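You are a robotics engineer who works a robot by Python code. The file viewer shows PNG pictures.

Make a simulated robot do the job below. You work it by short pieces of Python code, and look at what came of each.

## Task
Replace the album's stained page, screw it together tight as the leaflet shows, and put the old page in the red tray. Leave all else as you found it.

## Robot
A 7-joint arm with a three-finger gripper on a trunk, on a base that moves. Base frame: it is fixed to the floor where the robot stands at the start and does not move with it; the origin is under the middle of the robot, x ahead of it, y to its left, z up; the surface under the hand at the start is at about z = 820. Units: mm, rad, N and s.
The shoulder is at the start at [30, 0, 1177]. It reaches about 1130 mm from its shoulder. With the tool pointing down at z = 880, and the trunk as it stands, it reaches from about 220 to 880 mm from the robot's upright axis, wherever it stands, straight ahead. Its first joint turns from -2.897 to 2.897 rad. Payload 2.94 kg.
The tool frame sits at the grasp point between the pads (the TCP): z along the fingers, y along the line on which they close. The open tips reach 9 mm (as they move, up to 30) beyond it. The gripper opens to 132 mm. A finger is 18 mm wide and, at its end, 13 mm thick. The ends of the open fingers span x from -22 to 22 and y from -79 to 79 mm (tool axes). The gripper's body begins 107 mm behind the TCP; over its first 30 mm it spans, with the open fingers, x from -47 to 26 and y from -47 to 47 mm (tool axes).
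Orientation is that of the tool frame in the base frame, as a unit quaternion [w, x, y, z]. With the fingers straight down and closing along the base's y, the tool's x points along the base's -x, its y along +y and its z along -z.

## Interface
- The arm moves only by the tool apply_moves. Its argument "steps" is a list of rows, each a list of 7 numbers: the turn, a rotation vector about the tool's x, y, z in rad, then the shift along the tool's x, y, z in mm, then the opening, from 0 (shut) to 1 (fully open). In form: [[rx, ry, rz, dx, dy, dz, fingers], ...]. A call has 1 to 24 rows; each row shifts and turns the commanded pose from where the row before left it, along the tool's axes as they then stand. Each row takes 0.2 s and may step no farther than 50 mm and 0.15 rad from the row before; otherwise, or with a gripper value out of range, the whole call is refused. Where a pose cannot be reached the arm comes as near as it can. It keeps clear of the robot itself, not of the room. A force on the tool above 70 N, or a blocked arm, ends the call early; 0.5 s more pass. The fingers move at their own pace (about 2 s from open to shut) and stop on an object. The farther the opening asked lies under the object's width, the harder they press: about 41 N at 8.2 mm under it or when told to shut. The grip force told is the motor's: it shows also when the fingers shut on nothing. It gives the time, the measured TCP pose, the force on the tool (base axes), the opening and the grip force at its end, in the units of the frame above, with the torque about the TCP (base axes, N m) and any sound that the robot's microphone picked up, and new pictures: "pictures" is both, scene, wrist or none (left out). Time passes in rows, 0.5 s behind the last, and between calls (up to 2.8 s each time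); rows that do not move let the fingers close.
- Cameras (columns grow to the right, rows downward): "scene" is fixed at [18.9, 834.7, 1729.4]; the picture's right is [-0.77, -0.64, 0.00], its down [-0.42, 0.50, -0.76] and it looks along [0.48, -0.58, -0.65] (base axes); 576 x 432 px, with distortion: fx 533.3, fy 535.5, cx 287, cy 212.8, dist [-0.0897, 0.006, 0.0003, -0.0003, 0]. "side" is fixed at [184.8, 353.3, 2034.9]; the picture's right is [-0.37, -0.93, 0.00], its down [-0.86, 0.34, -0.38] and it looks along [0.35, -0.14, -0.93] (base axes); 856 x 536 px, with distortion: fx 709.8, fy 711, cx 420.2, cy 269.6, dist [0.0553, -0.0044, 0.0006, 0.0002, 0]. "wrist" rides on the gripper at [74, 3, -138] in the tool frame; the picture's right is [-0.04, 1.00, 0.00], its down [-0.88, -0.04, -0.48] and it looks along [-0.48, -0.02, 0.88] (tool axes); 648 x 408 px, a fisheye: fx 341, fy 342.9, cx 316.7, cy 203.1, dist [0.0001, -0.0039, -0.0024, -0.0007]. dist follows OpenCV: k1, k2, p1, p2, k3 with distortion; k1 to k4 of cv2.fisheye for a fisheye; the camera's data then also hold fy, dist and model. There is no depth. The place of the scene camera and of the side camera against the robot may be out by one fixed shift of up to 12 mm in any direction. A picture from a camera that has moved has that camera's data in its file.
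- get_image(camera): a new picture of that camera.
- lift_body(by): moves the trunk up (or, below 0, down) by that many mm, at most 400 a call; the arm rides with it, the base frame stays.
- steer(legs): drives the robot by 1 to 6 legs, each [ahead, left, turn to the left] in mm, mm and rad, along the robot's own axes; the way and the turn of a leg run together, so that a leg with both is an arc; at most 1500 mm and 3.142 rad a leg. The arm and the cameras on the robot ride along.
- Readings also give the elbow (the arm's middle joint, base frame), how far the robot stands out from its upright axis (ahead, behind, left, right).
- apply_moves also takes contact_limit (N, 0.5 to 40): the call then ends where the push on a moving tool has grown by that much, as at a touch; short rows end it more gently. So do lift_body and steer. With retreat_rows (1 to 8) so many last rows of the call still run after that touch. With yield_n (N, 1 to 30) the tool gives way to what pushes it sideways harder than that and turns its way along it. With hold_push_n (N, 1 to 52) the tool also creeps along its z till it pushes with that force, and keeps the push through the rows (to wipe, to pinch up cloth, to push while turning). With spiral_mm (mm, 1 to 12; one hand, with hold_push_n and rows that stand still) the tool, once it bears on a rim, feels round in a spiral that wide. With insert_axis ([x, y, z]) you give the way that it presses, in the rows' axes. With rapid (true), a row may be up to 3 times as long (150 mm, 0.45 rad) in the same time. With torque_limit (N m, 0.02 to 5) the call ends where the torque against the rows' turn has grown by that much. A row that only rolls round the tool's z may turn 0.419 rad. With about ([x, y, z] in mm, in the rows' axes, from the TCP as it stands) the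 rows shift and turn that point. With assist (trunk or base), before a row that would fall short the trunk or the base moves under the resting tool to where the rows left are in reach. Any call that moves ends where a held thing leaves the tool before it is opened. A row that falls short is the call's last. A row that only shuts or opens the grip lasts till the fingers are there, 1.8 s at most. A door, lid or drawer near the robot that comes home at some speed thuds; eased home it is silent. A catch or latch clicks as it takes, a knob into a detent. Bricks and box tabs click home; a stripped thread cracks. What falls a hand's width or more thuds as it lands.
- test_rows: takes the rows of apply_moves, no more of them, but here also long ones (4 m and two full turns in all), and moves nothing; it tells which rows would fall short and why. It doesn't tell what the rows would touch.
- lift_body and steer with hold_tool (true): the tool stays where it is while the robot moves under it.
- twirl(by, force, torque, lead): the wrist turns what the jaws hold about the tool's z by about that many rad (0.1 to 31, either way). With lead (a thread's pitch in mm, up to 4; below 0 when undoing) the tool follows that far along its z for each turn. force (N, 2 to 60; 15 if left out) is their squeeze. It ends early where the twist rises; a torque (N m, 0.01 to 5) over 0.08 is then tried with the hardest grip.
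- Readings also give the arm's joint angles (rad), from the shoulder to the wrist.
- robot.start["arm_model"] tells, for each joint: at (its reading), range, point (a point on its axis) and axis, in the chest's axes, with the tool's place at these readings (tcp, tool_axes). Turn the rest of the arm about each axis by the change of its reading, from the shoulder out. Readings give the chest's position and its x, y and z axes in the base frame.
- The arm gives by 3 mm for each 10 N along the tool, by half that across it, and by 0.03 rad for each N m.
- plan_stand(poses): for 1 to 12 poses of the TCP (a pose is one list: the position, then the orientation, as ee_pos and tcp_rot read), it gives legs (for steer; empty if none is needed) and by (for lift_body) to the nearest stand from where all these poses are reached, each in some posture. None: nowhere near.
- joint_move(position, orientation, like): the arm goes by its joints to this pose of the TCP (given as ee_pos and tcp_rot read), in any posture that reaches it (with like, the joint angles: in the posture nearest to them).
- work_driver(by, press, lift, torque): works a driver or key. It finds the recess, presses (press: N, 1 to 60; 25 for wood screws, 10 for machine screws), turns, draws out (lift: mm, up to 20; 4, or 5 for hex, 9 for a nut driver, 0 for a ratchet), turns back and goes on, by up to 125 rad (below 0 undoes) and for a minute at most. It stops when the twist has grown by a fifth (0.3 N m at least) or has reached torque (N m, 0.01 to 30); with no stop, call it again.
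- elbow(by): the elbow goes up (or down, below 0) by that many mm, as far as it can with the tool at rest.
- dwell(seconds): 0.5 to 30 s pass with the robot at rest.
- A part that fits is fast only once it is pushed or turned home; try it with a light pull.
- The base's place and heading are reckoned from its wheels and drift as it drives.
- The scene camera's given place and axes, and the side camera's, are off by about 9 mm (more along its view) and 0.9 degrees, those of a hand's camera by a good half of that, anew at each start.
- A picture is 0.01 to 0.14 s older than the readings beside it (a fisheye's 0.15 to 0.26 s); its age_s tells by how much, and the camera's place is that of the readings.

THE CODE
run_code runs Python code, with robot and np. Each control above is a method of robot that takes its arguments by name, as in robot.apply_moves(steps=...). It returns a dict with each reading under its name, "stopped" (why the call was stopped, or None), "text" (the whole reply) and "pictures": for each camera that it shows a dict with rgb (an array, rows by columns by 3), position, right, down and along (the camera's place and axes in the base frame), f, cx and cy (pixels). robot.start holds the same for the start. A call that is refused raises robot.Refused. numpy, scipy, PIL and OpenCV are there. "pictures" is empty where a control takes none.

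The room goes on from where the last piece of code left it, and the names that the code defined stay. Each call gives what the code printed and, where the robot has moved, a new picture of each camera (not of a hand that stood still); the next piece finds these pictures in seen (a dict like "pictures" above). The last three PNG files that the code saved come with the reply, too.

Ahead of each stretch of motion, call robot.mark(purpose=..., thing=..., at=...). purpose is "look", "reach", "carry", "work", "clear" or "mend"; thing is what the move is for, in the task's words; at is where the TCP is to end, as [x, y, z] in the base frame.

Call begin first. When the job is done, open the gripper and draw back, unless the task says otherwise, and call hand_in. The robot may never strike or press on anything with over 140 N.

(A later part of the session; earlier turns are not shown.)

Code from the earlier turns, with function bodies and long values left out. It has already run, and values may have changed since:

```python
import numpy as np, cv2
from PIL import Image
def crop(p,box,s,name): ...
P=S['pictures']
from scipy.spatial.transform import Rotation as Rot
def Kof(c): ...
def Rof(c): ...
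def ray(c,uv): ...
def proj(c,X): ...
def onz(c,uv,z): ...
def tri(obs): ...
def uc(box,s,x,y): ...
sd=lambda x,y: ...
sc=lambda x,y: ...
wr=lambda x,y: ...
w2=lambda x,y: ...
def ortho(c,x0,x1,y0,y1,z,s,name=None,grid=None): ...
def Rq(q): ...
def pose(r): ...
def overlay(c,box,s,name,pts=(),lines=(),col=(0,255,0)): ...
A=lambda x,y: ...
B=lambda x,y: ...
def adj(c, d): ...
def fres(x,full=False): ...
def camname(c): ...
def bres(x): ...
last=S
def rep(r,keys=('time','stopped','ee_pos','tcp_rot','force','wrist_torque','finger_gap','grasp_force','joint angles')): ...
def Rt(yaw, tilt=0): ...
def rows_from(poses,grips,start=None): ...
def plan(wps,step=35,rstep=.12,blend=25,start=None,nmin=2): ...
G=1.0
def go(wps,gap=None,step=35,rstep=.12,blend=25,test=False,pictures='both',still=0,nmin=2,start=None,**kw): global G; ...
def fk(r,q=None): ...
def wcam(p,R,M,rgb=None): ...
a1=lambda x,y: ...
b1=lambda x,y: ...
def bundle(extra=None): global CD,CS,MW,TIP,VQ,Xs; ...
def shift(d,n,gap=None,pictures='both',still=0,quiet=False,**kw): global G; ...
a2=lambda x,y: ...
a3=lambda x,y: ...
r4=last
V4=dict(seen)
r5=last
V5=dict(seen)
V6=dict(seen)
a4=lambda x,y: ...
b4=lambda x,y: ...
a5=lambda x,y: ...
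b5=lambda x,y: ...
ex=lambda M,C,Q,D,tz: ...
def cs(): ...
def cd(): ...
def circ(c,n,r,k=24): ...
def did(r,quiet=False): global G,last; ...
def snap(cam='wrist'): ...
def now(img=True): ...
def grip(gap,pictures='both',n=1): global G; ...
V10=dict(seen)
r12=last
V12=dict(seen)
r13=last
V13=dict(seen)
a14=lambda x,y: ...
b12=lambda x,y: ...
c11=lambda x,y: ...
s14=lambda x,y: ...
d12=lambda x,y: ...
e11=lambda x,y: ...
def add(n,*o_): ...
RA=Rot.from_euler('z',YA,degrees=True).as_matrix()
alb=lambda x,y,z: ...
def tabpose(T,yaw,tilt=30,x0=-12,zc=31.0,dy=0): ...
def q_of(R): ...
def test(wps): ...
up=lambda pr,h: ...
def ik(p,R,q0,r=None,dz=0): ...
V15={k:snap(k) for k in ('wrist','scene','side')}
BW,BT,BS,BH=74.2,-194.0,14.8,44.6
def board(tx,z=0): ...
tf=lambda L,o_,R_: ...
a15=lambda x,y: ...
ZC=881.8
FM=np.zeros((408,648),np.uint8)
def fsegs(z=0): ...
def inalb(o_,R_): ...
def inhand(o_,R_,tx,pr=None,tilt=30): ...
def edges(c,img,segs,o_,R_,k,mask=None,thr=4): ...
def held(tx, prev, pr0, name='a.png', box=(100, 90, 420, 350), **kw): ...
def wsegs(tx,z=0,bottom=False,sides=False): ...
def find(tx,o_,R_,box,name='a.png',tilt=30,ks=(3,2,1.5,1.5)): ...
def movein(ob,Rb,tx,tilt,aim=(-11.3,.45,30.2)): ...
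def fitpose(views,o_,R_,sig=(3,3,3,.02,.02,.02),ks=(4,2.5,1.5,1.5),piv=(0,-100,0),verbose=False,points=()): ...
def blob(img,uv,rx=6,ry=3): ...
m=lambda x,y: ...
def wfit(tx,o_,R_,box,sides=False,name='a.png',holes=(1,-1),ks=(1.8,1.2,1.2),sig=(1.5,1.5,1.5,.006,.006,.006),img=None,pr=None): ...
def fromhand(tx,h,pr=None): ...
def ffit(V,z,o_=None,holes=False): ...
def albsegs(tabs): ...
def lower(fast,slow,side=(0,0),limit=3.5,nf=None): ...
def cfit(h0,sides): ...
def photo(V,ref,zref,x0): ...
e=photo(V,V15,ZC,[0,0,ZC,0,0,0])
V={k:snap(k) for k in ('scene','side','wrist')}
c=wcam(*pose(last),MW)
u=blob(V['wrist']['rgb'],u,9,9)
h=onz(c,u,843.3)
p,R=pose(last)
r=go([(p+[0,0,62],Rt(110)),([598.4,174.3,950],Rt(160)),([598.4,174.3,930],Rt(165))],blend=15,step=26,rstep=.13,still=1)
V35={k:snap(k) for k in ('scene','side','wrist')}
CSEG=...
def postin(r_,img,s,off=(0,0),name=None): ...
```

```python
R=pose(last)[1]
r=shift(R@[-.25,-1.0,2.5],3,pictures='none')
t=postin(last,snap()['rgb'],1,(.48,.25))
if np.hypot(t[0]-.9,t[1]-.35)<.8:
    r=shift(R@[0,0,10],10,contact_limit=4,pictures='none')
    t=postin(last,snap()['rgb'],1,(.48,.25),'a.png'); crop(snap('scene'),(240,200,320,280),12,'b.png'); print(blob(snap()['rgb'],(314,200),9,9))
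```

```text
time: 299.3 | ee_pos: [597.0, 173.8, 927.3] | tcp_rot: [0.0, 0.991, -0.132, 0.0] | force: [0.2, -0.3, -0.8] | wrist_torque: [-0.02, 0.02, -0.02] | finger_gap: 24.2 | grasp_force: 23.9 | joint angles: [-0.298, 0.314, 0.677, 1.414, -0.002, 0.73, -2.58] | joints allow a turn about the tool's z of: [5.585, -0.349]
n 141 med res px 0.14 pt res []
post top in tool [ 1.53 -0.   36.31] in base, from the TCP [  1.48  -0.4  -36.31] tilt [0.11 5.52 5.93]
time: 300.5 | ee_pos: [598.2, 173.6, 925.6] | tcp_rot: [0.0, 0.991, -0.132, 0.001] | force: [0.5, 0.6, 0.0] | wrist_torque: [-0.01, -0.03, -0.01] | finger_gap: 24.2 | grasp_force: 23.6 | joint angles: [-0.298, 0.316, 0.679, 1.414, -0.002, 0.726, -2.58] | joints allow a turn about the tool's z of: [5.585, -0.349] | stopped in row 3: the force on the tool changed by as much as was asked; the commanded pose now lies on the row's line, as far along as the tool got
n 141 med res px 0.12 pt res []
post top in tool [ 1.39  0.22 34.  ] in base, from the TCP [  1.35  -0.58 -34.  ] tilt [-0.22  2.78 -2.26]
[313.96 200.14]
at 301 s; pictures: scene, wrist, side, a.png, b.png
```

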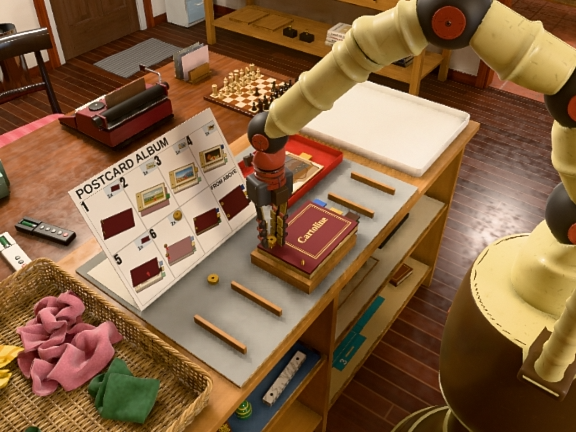

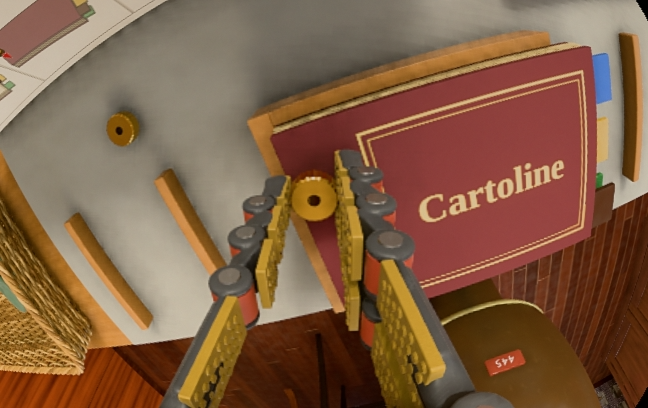

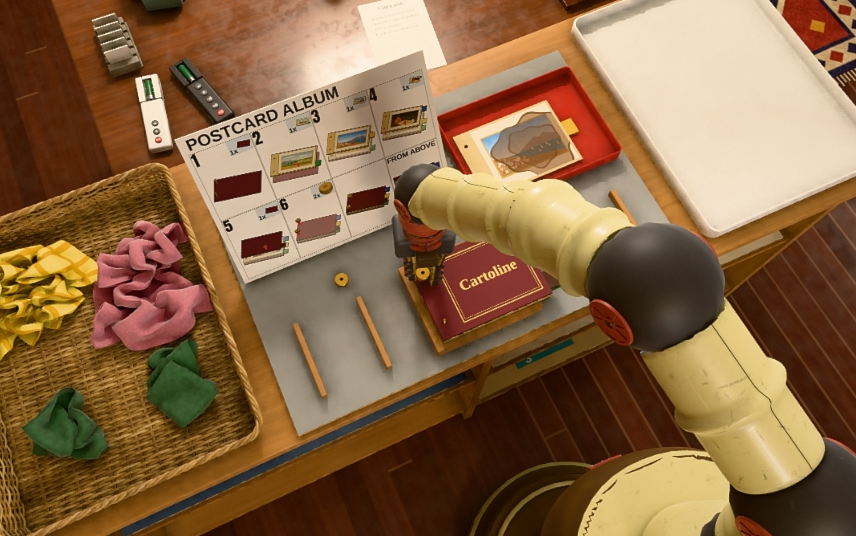

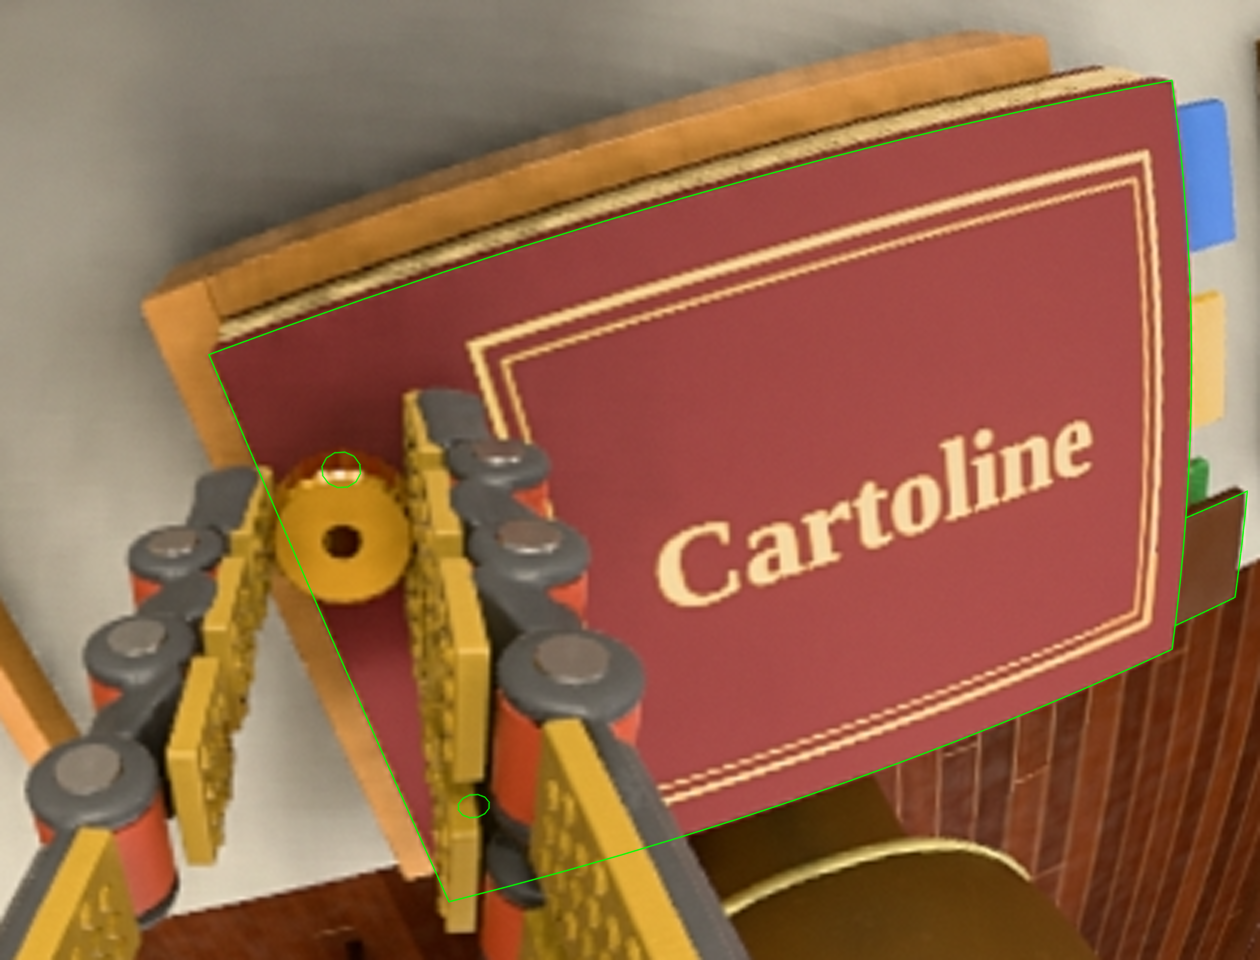

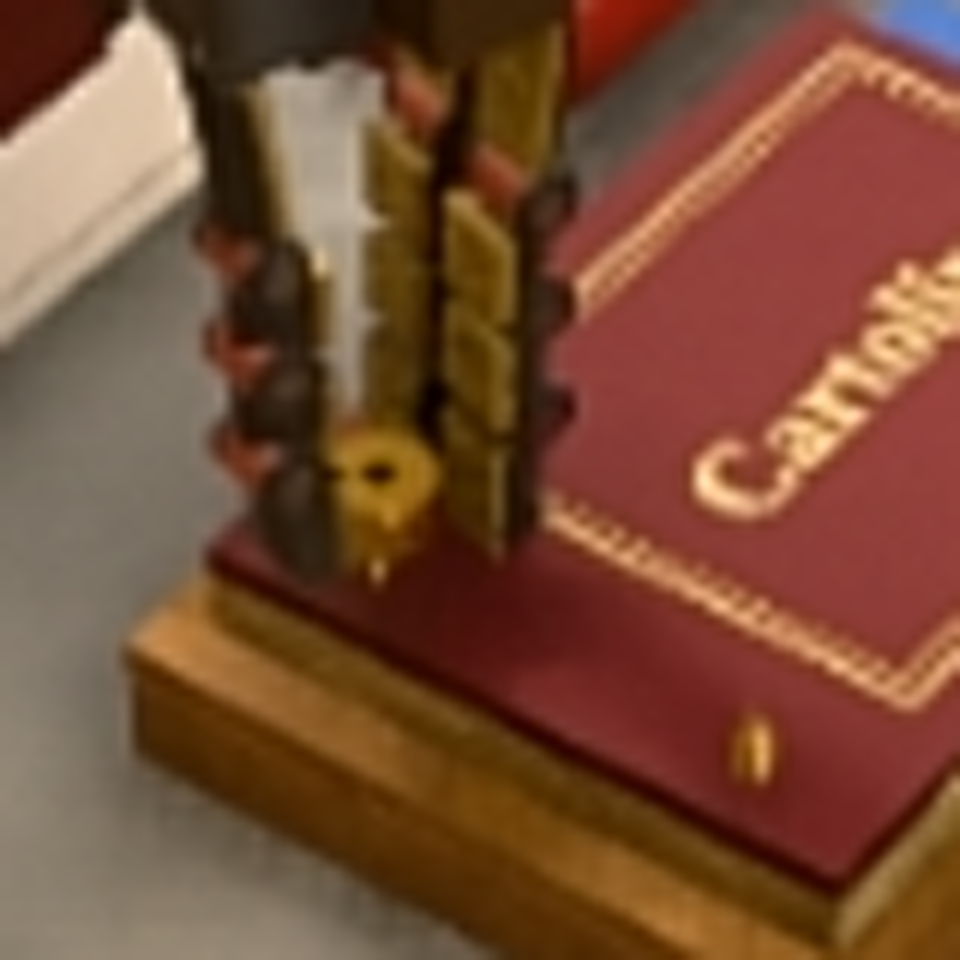

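```python
robot.mark(purpose='work',thing='far nut of the album',at=[598.4,174.3,916])
rows=[[0,0,0,.22,-.05,0,G]]*6+[[0,0,0,0,0,0,G]]*5
r=did(robot.apply_moves(steps=rows,hold_push_n=4,pictures='none'))
t=postin(last,snap()['rgb'],1,(.48,.25),'a.png'); crop(snap('scene'),(240,200,320,280),12,'b.png'); print(blob(snap()['rgb'],(314,200),9,9))
```

```text
time: 302.9 | ee_pos: [600.3, 175.4, 918.8] | tcp_rot: [0.0, 0.991, -0.132, 0.0] | force: [-2.1, -1.0, 3.0] | mean force: [-0.6, -0.45, 1.53] | wrist_torque: [-0.07, 0.06, 0.01] | finger_gap: 24.2 | grasp_force: 24.5 | joint angles: [-0.298, 0.332, 0.681, 1.403, -0.003, 0.721, -2.578] | joints allow a turn about the tool's z of: [5.585, -0.349]
n 138 med res px 0.14 pt res []
post top in tool [-0.39  0.59 27.56] in base, from the TCP [ -0.53  -0.47 -27.56] tilt [ 1.03  3.77 -0.99]
[313.78 200.12]
at 303 s; pictures: scene, wrist, side, a.png, b.png
```

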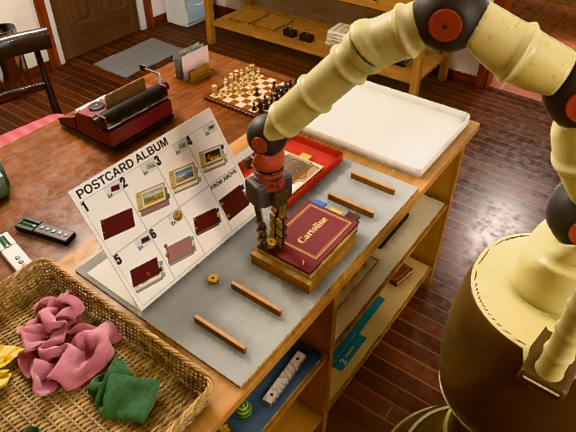

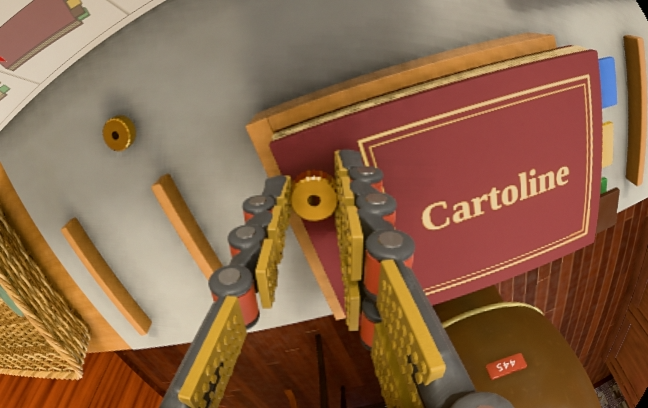

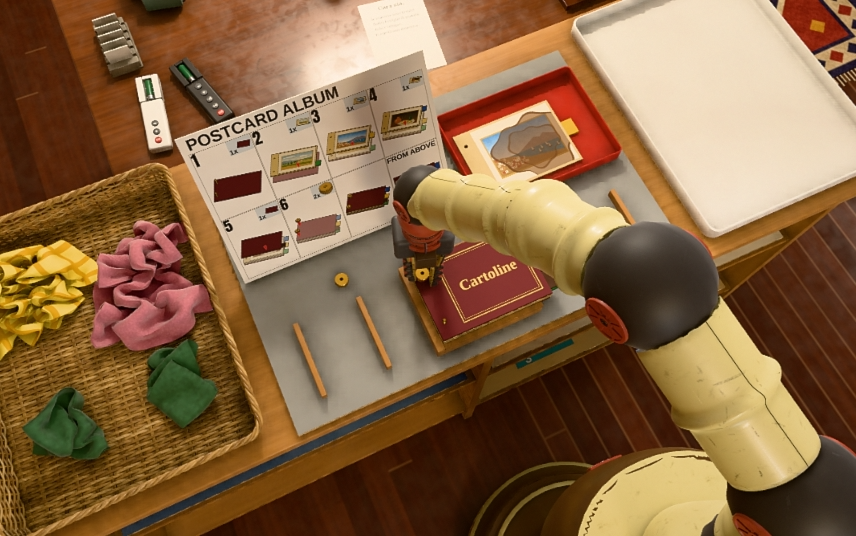

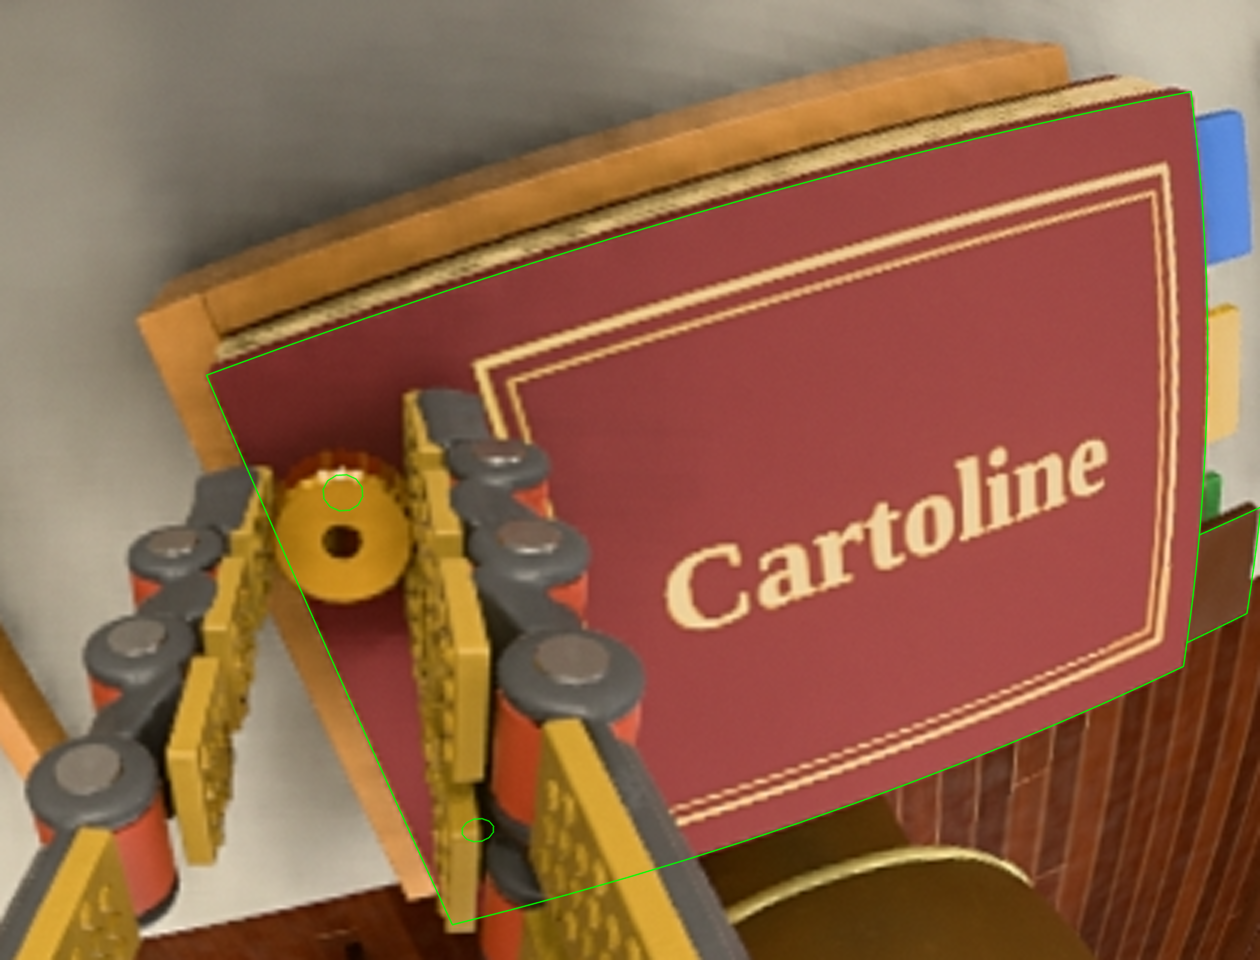

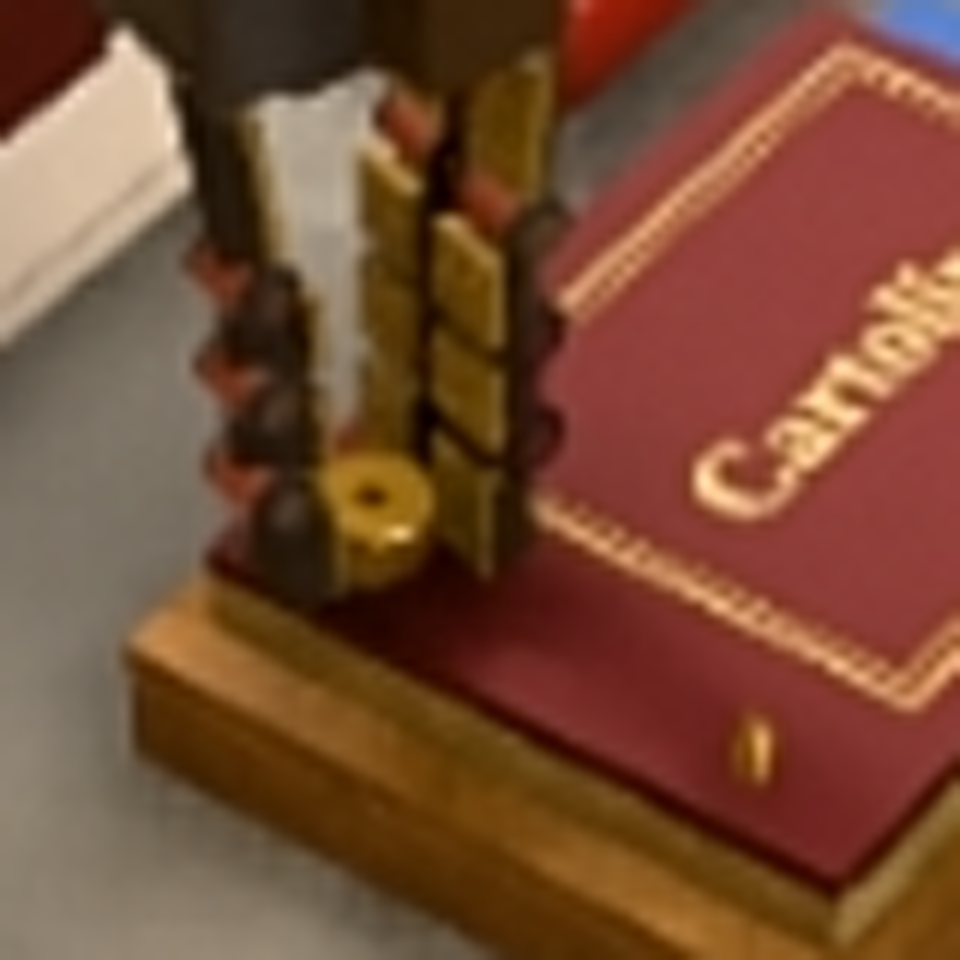

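```python
r=did(robot.twirl(by=31,force=20,torque=0.4,lead=1.0))
crop(snap(),(230,120,400,250),6,'a.png'); crop(snap('scene'),(240,200,320,280),12,'b.png')
```

```text
time: 363.5 | ee_pos: [599.7, 174.2, 912.8] | tcp_rot: [0.006, -0.149, 0.989, -0.004] | force: [0.0, -0.1, -0.5] | mean force: [-0.33, -0.09, 0.15] | wrist_torque: [0.03, 0.03, -0.01] | finger_gap: 36.2 | grasp_force: 0.1 | joint angles: [-0.298, 0.368, 0.607, 1.471, -0.012, 0.675, 0.009] | fingers rolled: 25.587 | strokes: 10 | stopped: the twist at the wrist rose to the torque asked for
at 364 s; pictures: scene, wrist, side, a.png, b.png
```

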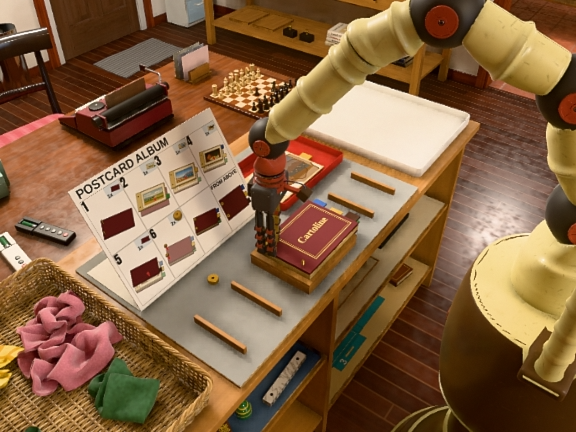

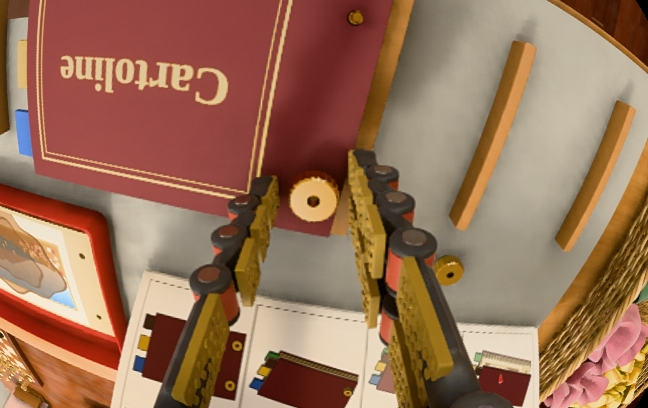

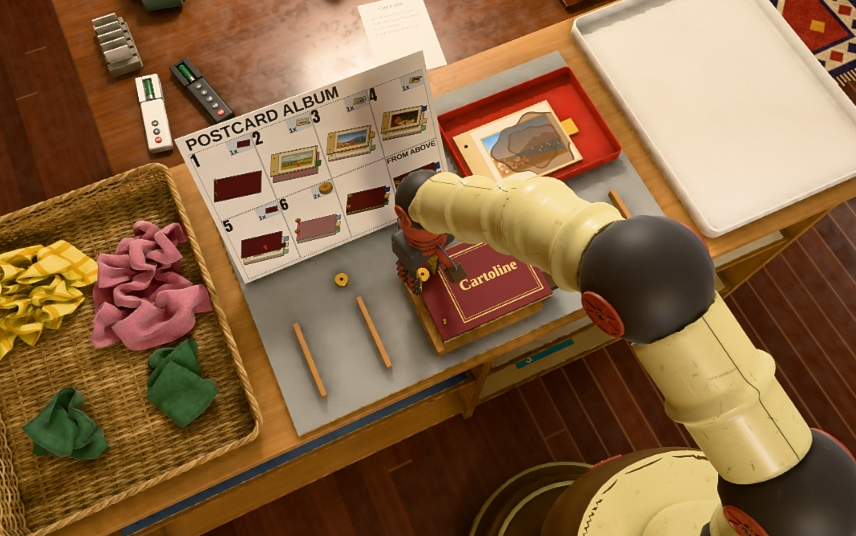

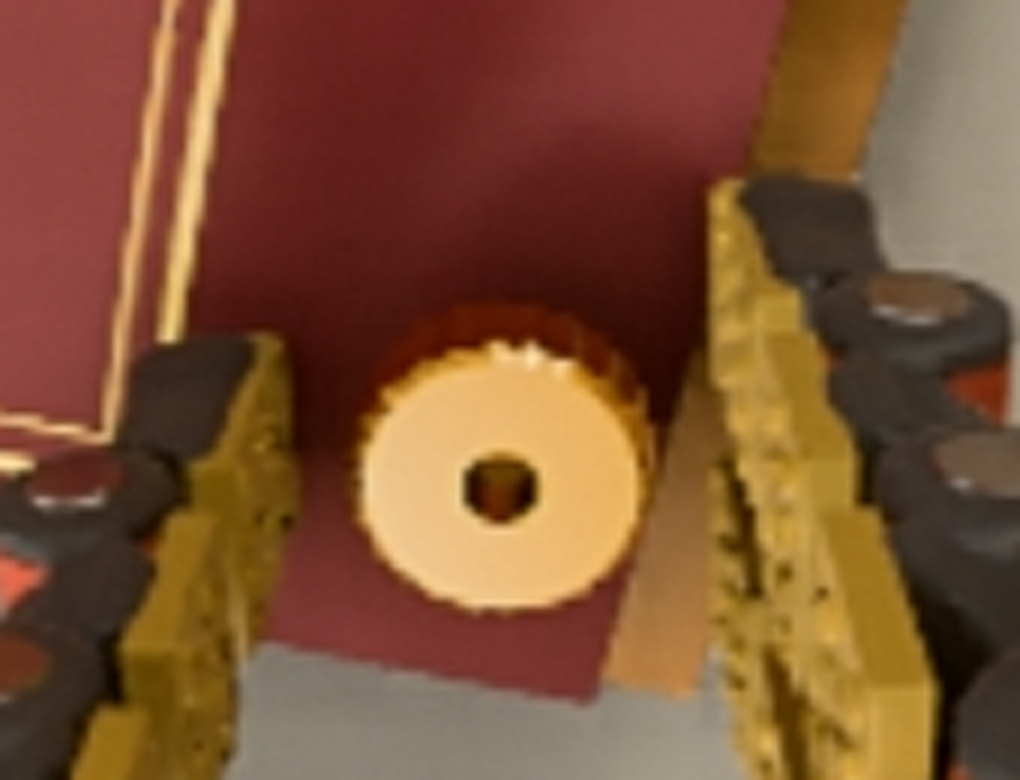

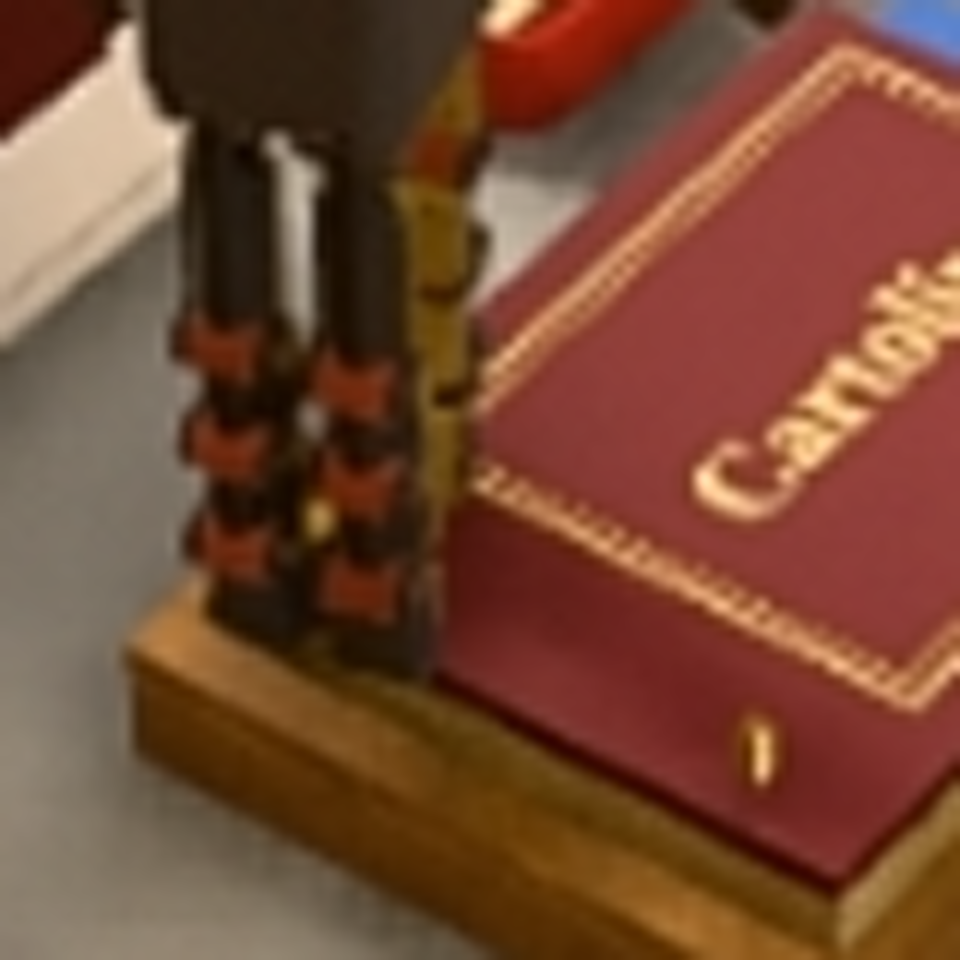

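```python
r36=last; V36=dict(seen)
robot.mark(purpose='reach',thing='near nut of the album',at=[663,305.3,863.5])
p,R=pose(last)
r=go([(p+[0,0,36],R),([663,305.3,930],Rt(88)),([663,305.3,880],Rt(88))],blend=14,step=30,rstep=.14,still=1)
V={k:snap(k) for k in ('scene','side','wrist')}; crop(V['wrist'],(230,120,400,290),6,'c.png')
c=wcam(*pose(last),MW); u=proj(c,[663,305.3,843.5]); u=blob(V['wrist']['rgb'],u,9,9); u=blob(V['wrist']['rgb'],u,9,9); h=onz(c,u,843.5); print(u,h)
def pair(a,b,box,s,name):
    x0,y0,x1,y1=box; Image.fromarray(np.hstack([cv2.resize(np.ascontiguousarray(v['rgb'][y0:y1,x0:x1]),None,fx=s,fy=s,interpolation=cv2.INTER_CUBIC) for v in (a,b)])).save(name)
pair(V6['scene'],V['scene'],(250,225,295,270),14,'a.png')
for v in (P,V6,V10,V): print(blob(v['scene']['rgb'],(270.6,241.8),2,2))
```

```text
time: 366.8 | ee_pos: [660.5, 306.2, 880.3] | tcp_rot: [0.003, -0.693, 0.721, -0.001] | force: [1.0, -0.8, -0.8] | wrist_torque: [0.01, -0.03, 0.01] | finger_gap: 36.2 | grasp_force: 0.0 | joint angles: [-0.45, 0.667, 0.49, 1.159, 0.0, 0.812, -1.08] | joints allow a turn about the tool's z of: [4.014, -1.92]
[310.3  185.95] [662.49 307.15 843.5 ]
[270.49 241.74]
[270.8  242.01]
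[270.79 242.02]
[270.77 242.02]
at 367 s; pictures: scene, wrist, side, c.png, a.png
```

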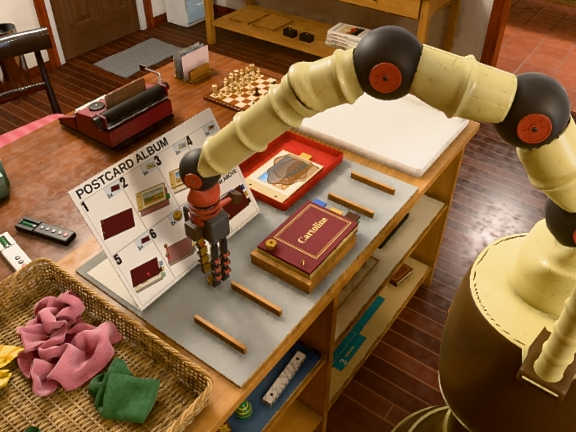

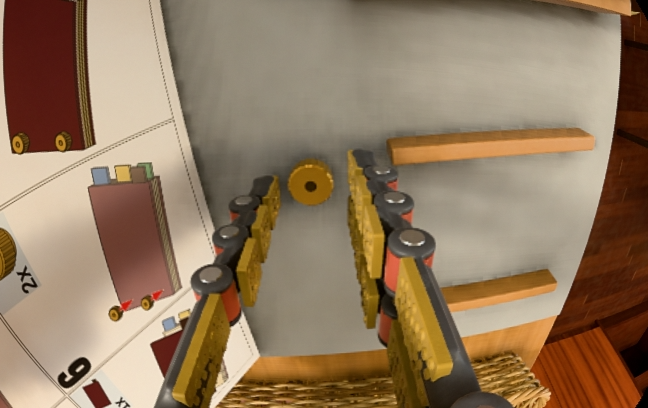

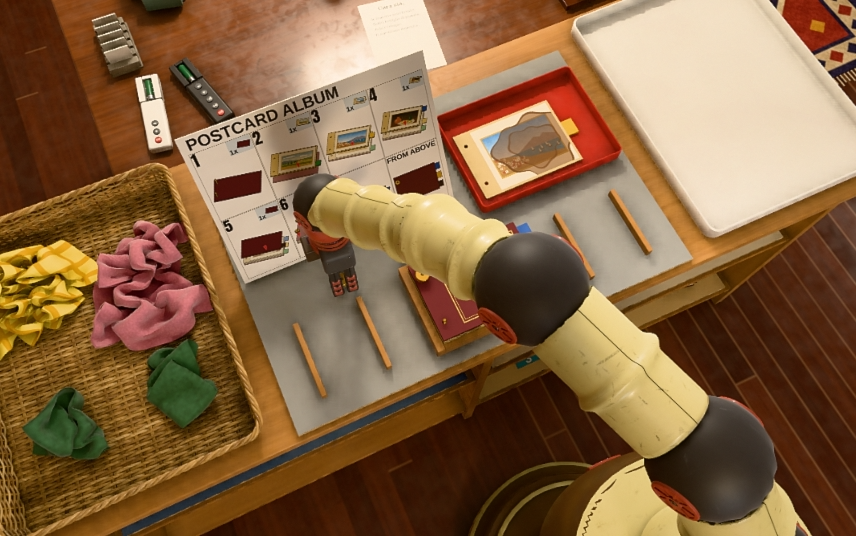

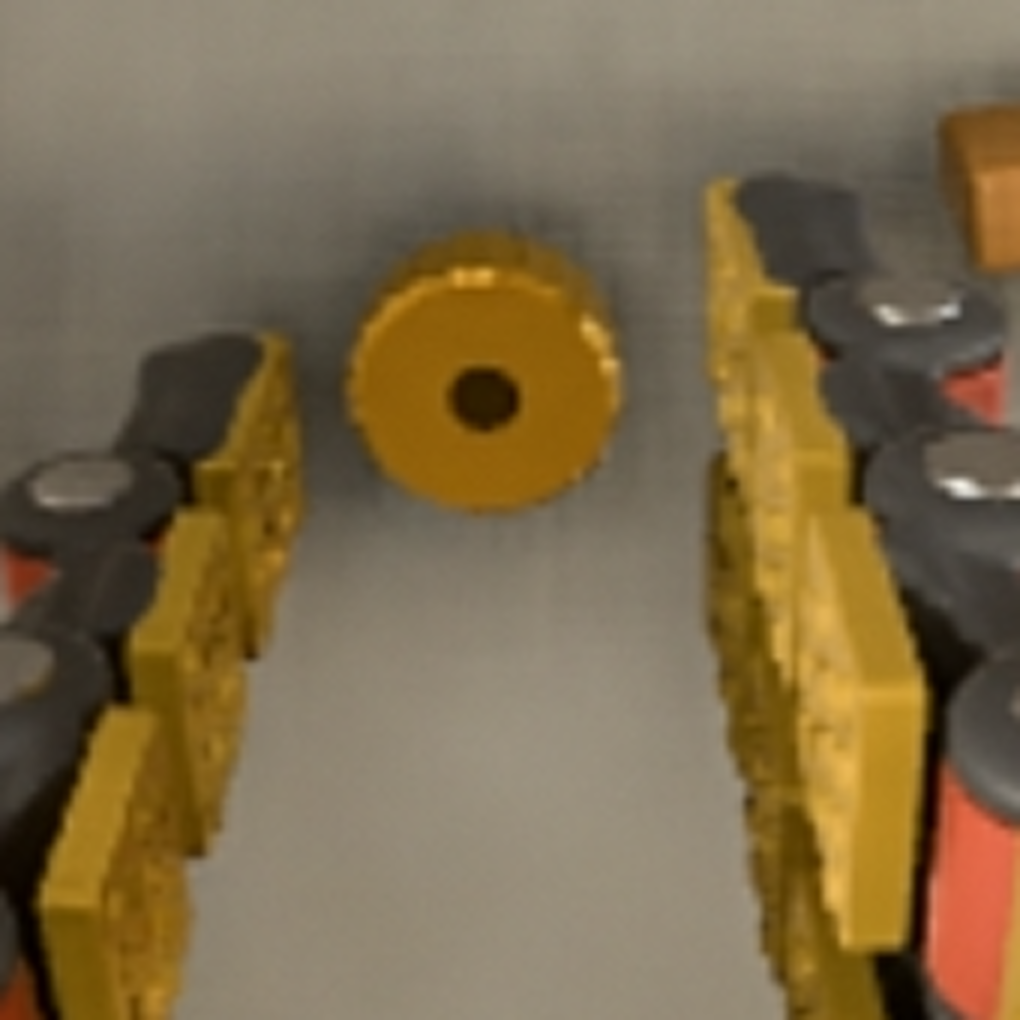

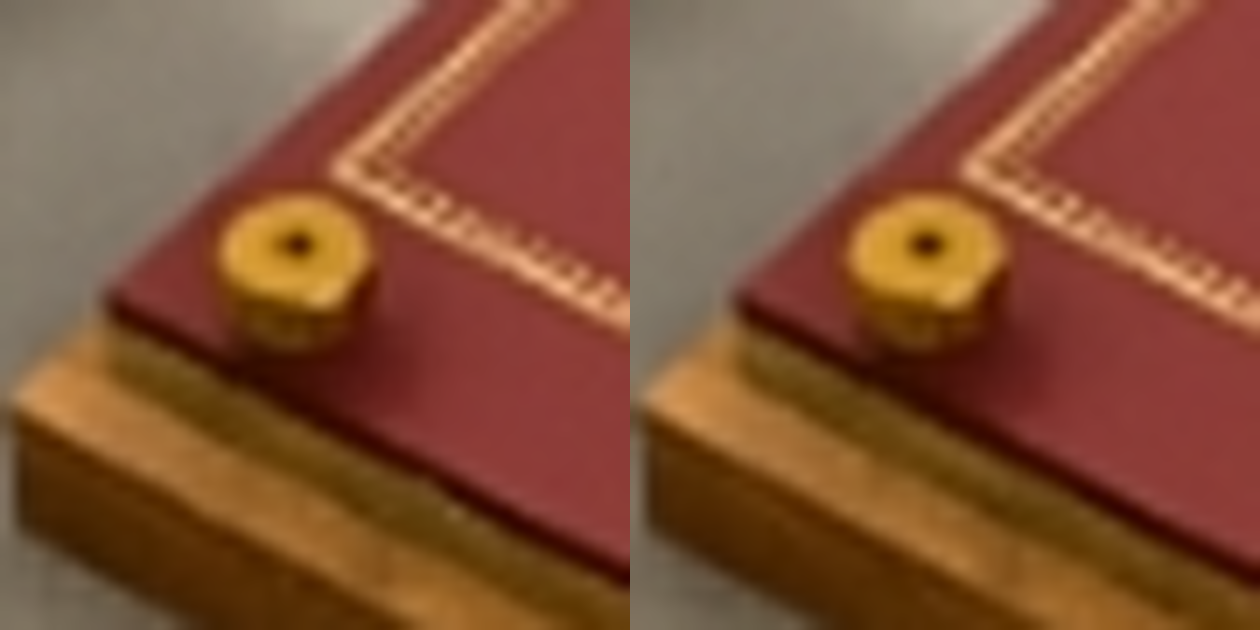

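```python
r=go([([h[0]+.3,h[1]-.2,863.5],Rt(88))],step=9,pictures='none')
r=grip(17,pictures='wrist'); assert 22<r['finger_gap']<26 and r['grasp_force']>10
ZG=r['ee_pos'][2]
robot.mark(purpose='carry',thing='near nut of the album',at=[509.2,169.8,920])
p,R=pose(last)
r=go([(p+[0,0,55],Rt(100)),([509.3,169.8,950],Rt(160)),([509.3,169.8,ZG+68],Rt(165))],blend=15,step=28,rstep=.13,still=1)
r37=last; V37={k:snap(k) for k in ('scene','side','wrist')}
CSEG=[([-BW,BT,0],[BW,BT,0],[0,1,0]),([-BW,BT,0],[-BW,BS,0],[1,0,0]),([-BW,BS,0],[BW,BS,0],[0,-1,0])]
def postin2(r_,img,off=(0,0),name=None):
    c=wcam(*pose(r_),MW,img); X=[BH-off[0],-off[1],15]; u=proj(c,alb(0,0,ZC)+RA@X)
    for _ in range(3): u=blob(img,u,11,11)
    a,b=fitpose([(c,img,CSEG,FM)],alb(0,0,ZC),RA,sig=(2,2,1.2,.004,.004,.004),ks=(3,2,1.5),piv=(-BH,0,0),verbose=True,points=[(c,X,u)]*3)
    p,R=pose(r_); X=a+b@[-BH-off[0],-off[1],10]; print('post top in tool',(X-p)@R,'from the TCP',X-p,'tilt',Rot.from_matrix(RA.T@b).as_rotvec()*1e3,'nut px',blob(img,(314,199),9,9))
    if name: overlay(c,(200,0,620,280),3,name,lines=tf(board(-49.5),a,b))
    return (X-p)@R
postin2(r4,V4['wrist']['rgb']); postin2(r5,V5['wrist']['rgb']); t=postin2(last,V37['wrist']['rgb'],(.48,.25),'a.png')
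crop(V37['scene'],(265,215,345,295),12,'b.png')
```

```text
time: 367.7 | ee_pos: [663.3, 305.6, 865.1] | tcp_rot: [-0.003, -0.695, 0.719, 0.003] | force: [-0.3, 0.3, 0.6] | wrist_torque: [0.03, 0.0, -0.02] | finger_gap: 36.2 | grasp_force: 0.1 | joint angles: [-0.447, 0.707, 0.485, 1.131, 0.007, 0.819, -1.096] | joints allow a turn about the tool's z of: [4.014, -1.92]
time: 369.0 | ee_pos: [663.2, 305.7, 865.2] | tcp_rot: [0.001, -0.695, 0.719, 0.003] | force: [0.1, -0.4, 0.3] | mean force: [-0.02, -0.08, 0.03] | wrist_torque: [-0.01, -0.01, -0.01] | finger_gap: 23.9 | grasp_force: 26.9 | joint angles: [-0.447, 0.703, 0.489, 1.136, 0.009, 0.808, -1.098] | joints allow a turn about the tool's z of: [4.014, -1.92]
time: 372.2 | ee_pos: [509.4, 167.2, 935.3] | tcp_rot: [0.004, 0.992, -0.129, 0.0] | force: [0.1, -0.3, -0.1] | wrist_torque: [0.03, -0.04, 0.0] | finger_gap: 23.9 | grasp_force: 27.0 | joint angles: [-0.337, 0.166, 0.661, 1.695, -0.009, 0.616, -2.541] | joints allow a turn about the tool's z of: [5.411, -0.349]
n 78 med res px 0.12 pt res [ 0.36 -0.09  0.36 -0.09  0.36 -0.09]
post top in tool [-0.19  0.18 24.95] from the TCP [ -0.53  -0.14 -24.95] tilt [-3.36 -0.54  0.01] nut px [313.44 199.47]
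n 100 med res px 0.17 pt res [ 0.12 -0.03  0.12 -0.03  0.12 -0.03]
post top in tool [ 0.18  0.9  32.54] from the TCP [ -0.27  -1.41 -32.52] tilt [-1.94 -0.33  2.18] nut px [314.03 199.35]
n 98 med res px 0.11 pt res [0.57 0.04 0.57 0.04 0.57 0.04]
post top in tool [-2.17 -0.95 42.  ] from the TCP [ -1.9    1.14 -42.01] tilt [-2.08  2.23 -2.15] nut px [313.75 197.02]
at 372 s; pictures: scene, wrist, side, a.png, b.png
```

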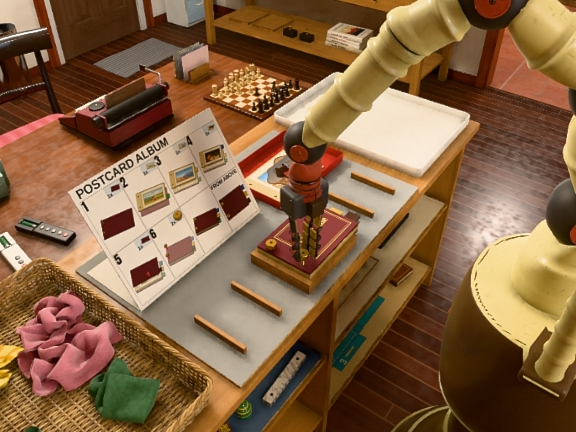

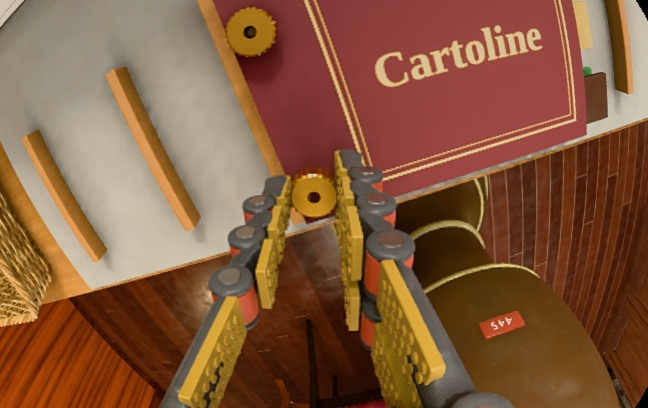

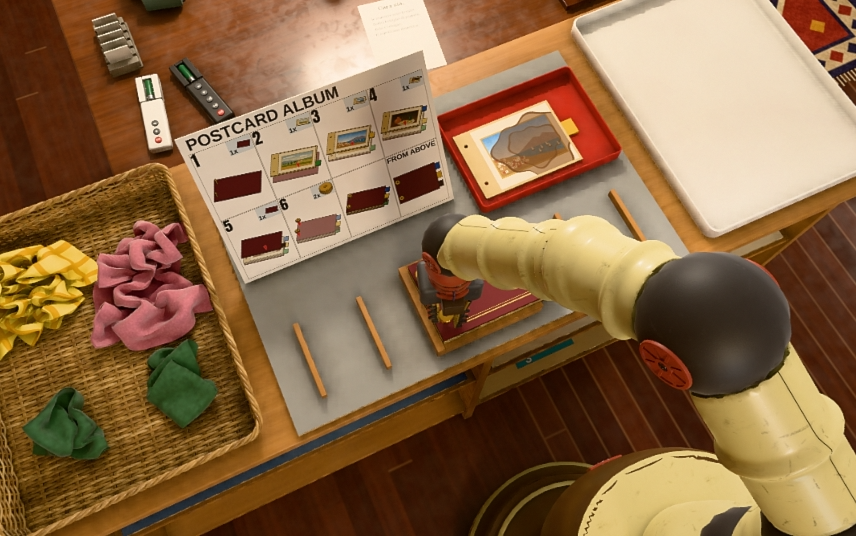

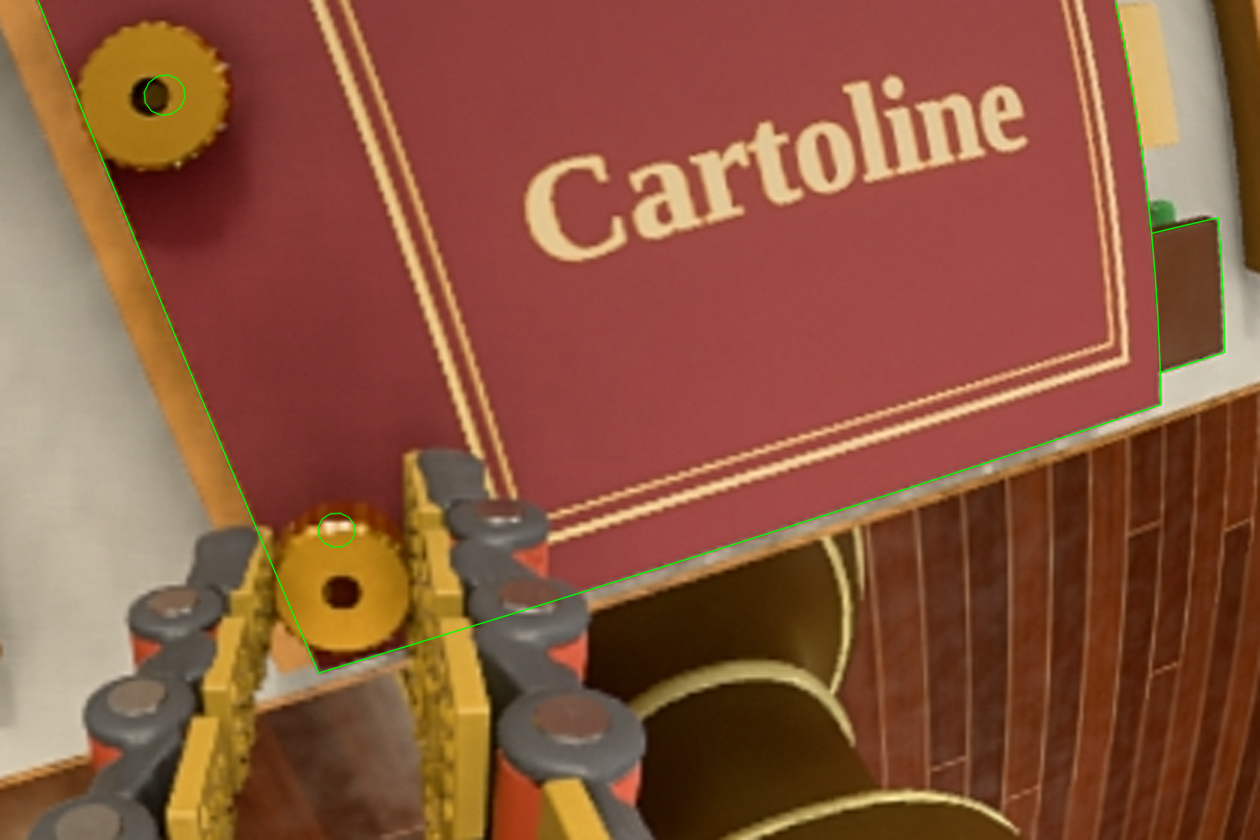

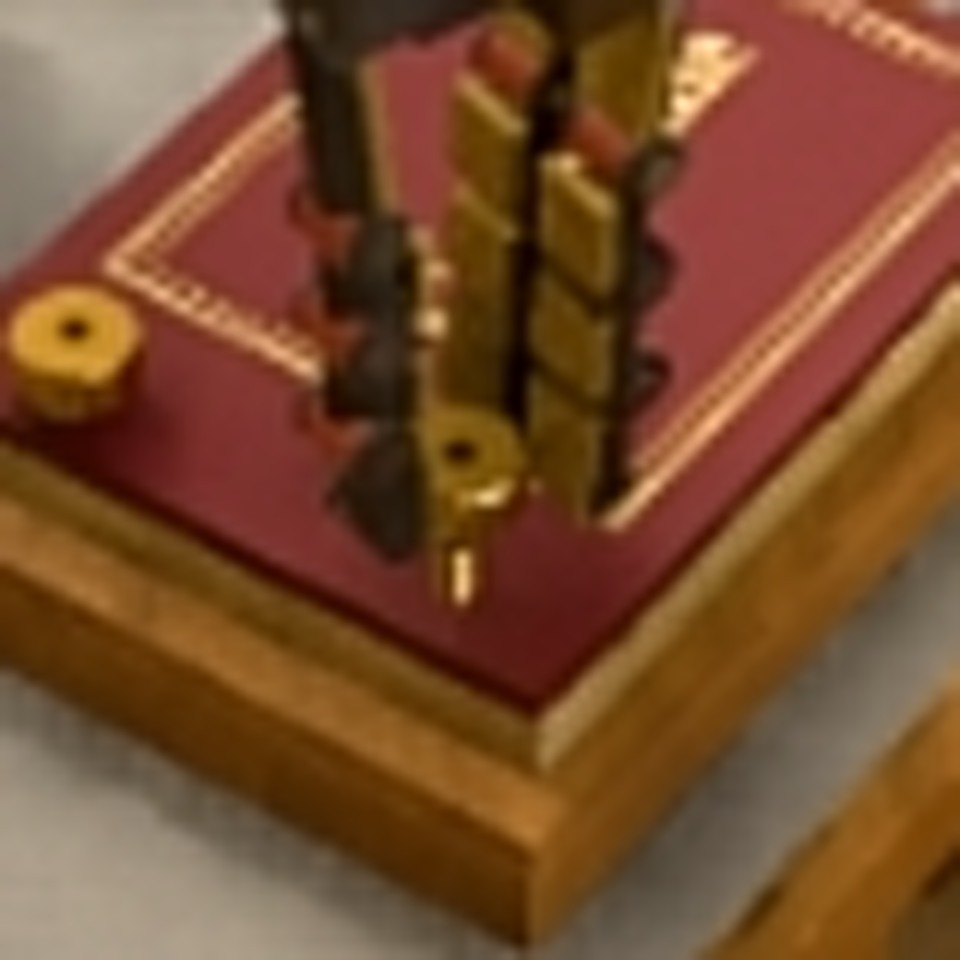

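```python
R=pose(last)[1]
r=shift(R@[-1.8,-1.3,3.2],4,pictures='none')
t=postin2(last,snap()['rgb'],(.48,.25))
d=t[:2]-[-.1,.6]
if np.hypot(*d)<.9:
    r=shift(R@[d[0]*.5,d[1]*.5,12],10,contact_limit=4,pictures='none')
    t=postin2(last,snap()['rgb'],(.48,.25),'a.png'); crop(snap('scene'),(265,215,345,295),12,'b.png')
```

```text
time: 373.1 | ee_pos: [508.3, 170.2, 929.0] | tcp_rot: [0.004, 0.992, -0.128, 0.0] | force: [-0.9, 0.4, 0.7] | wrist_torque: [0.02, -0.01, -0.03] | finger_gap: 23.9 | grasp_force: 27.1 | joint angles: [-0.344, 0.175, 0.665, 1.691, -0.009, 0.609, -2.532] | joints allow a turn about the tool's z of: [5.411, -0.349]
n 95 med res px 0.13 pt res [0.71 0.02 0.71 0.02 0.71 0.02]
post top in tool [-0.34 -0.37 39.72] from the TCP [ -0.28   0.13 -39.72] tilt [-1.47  4.63  0.29] nut px [313.72 197.01]
at 373 s; pictures: scene, wrist, side
```

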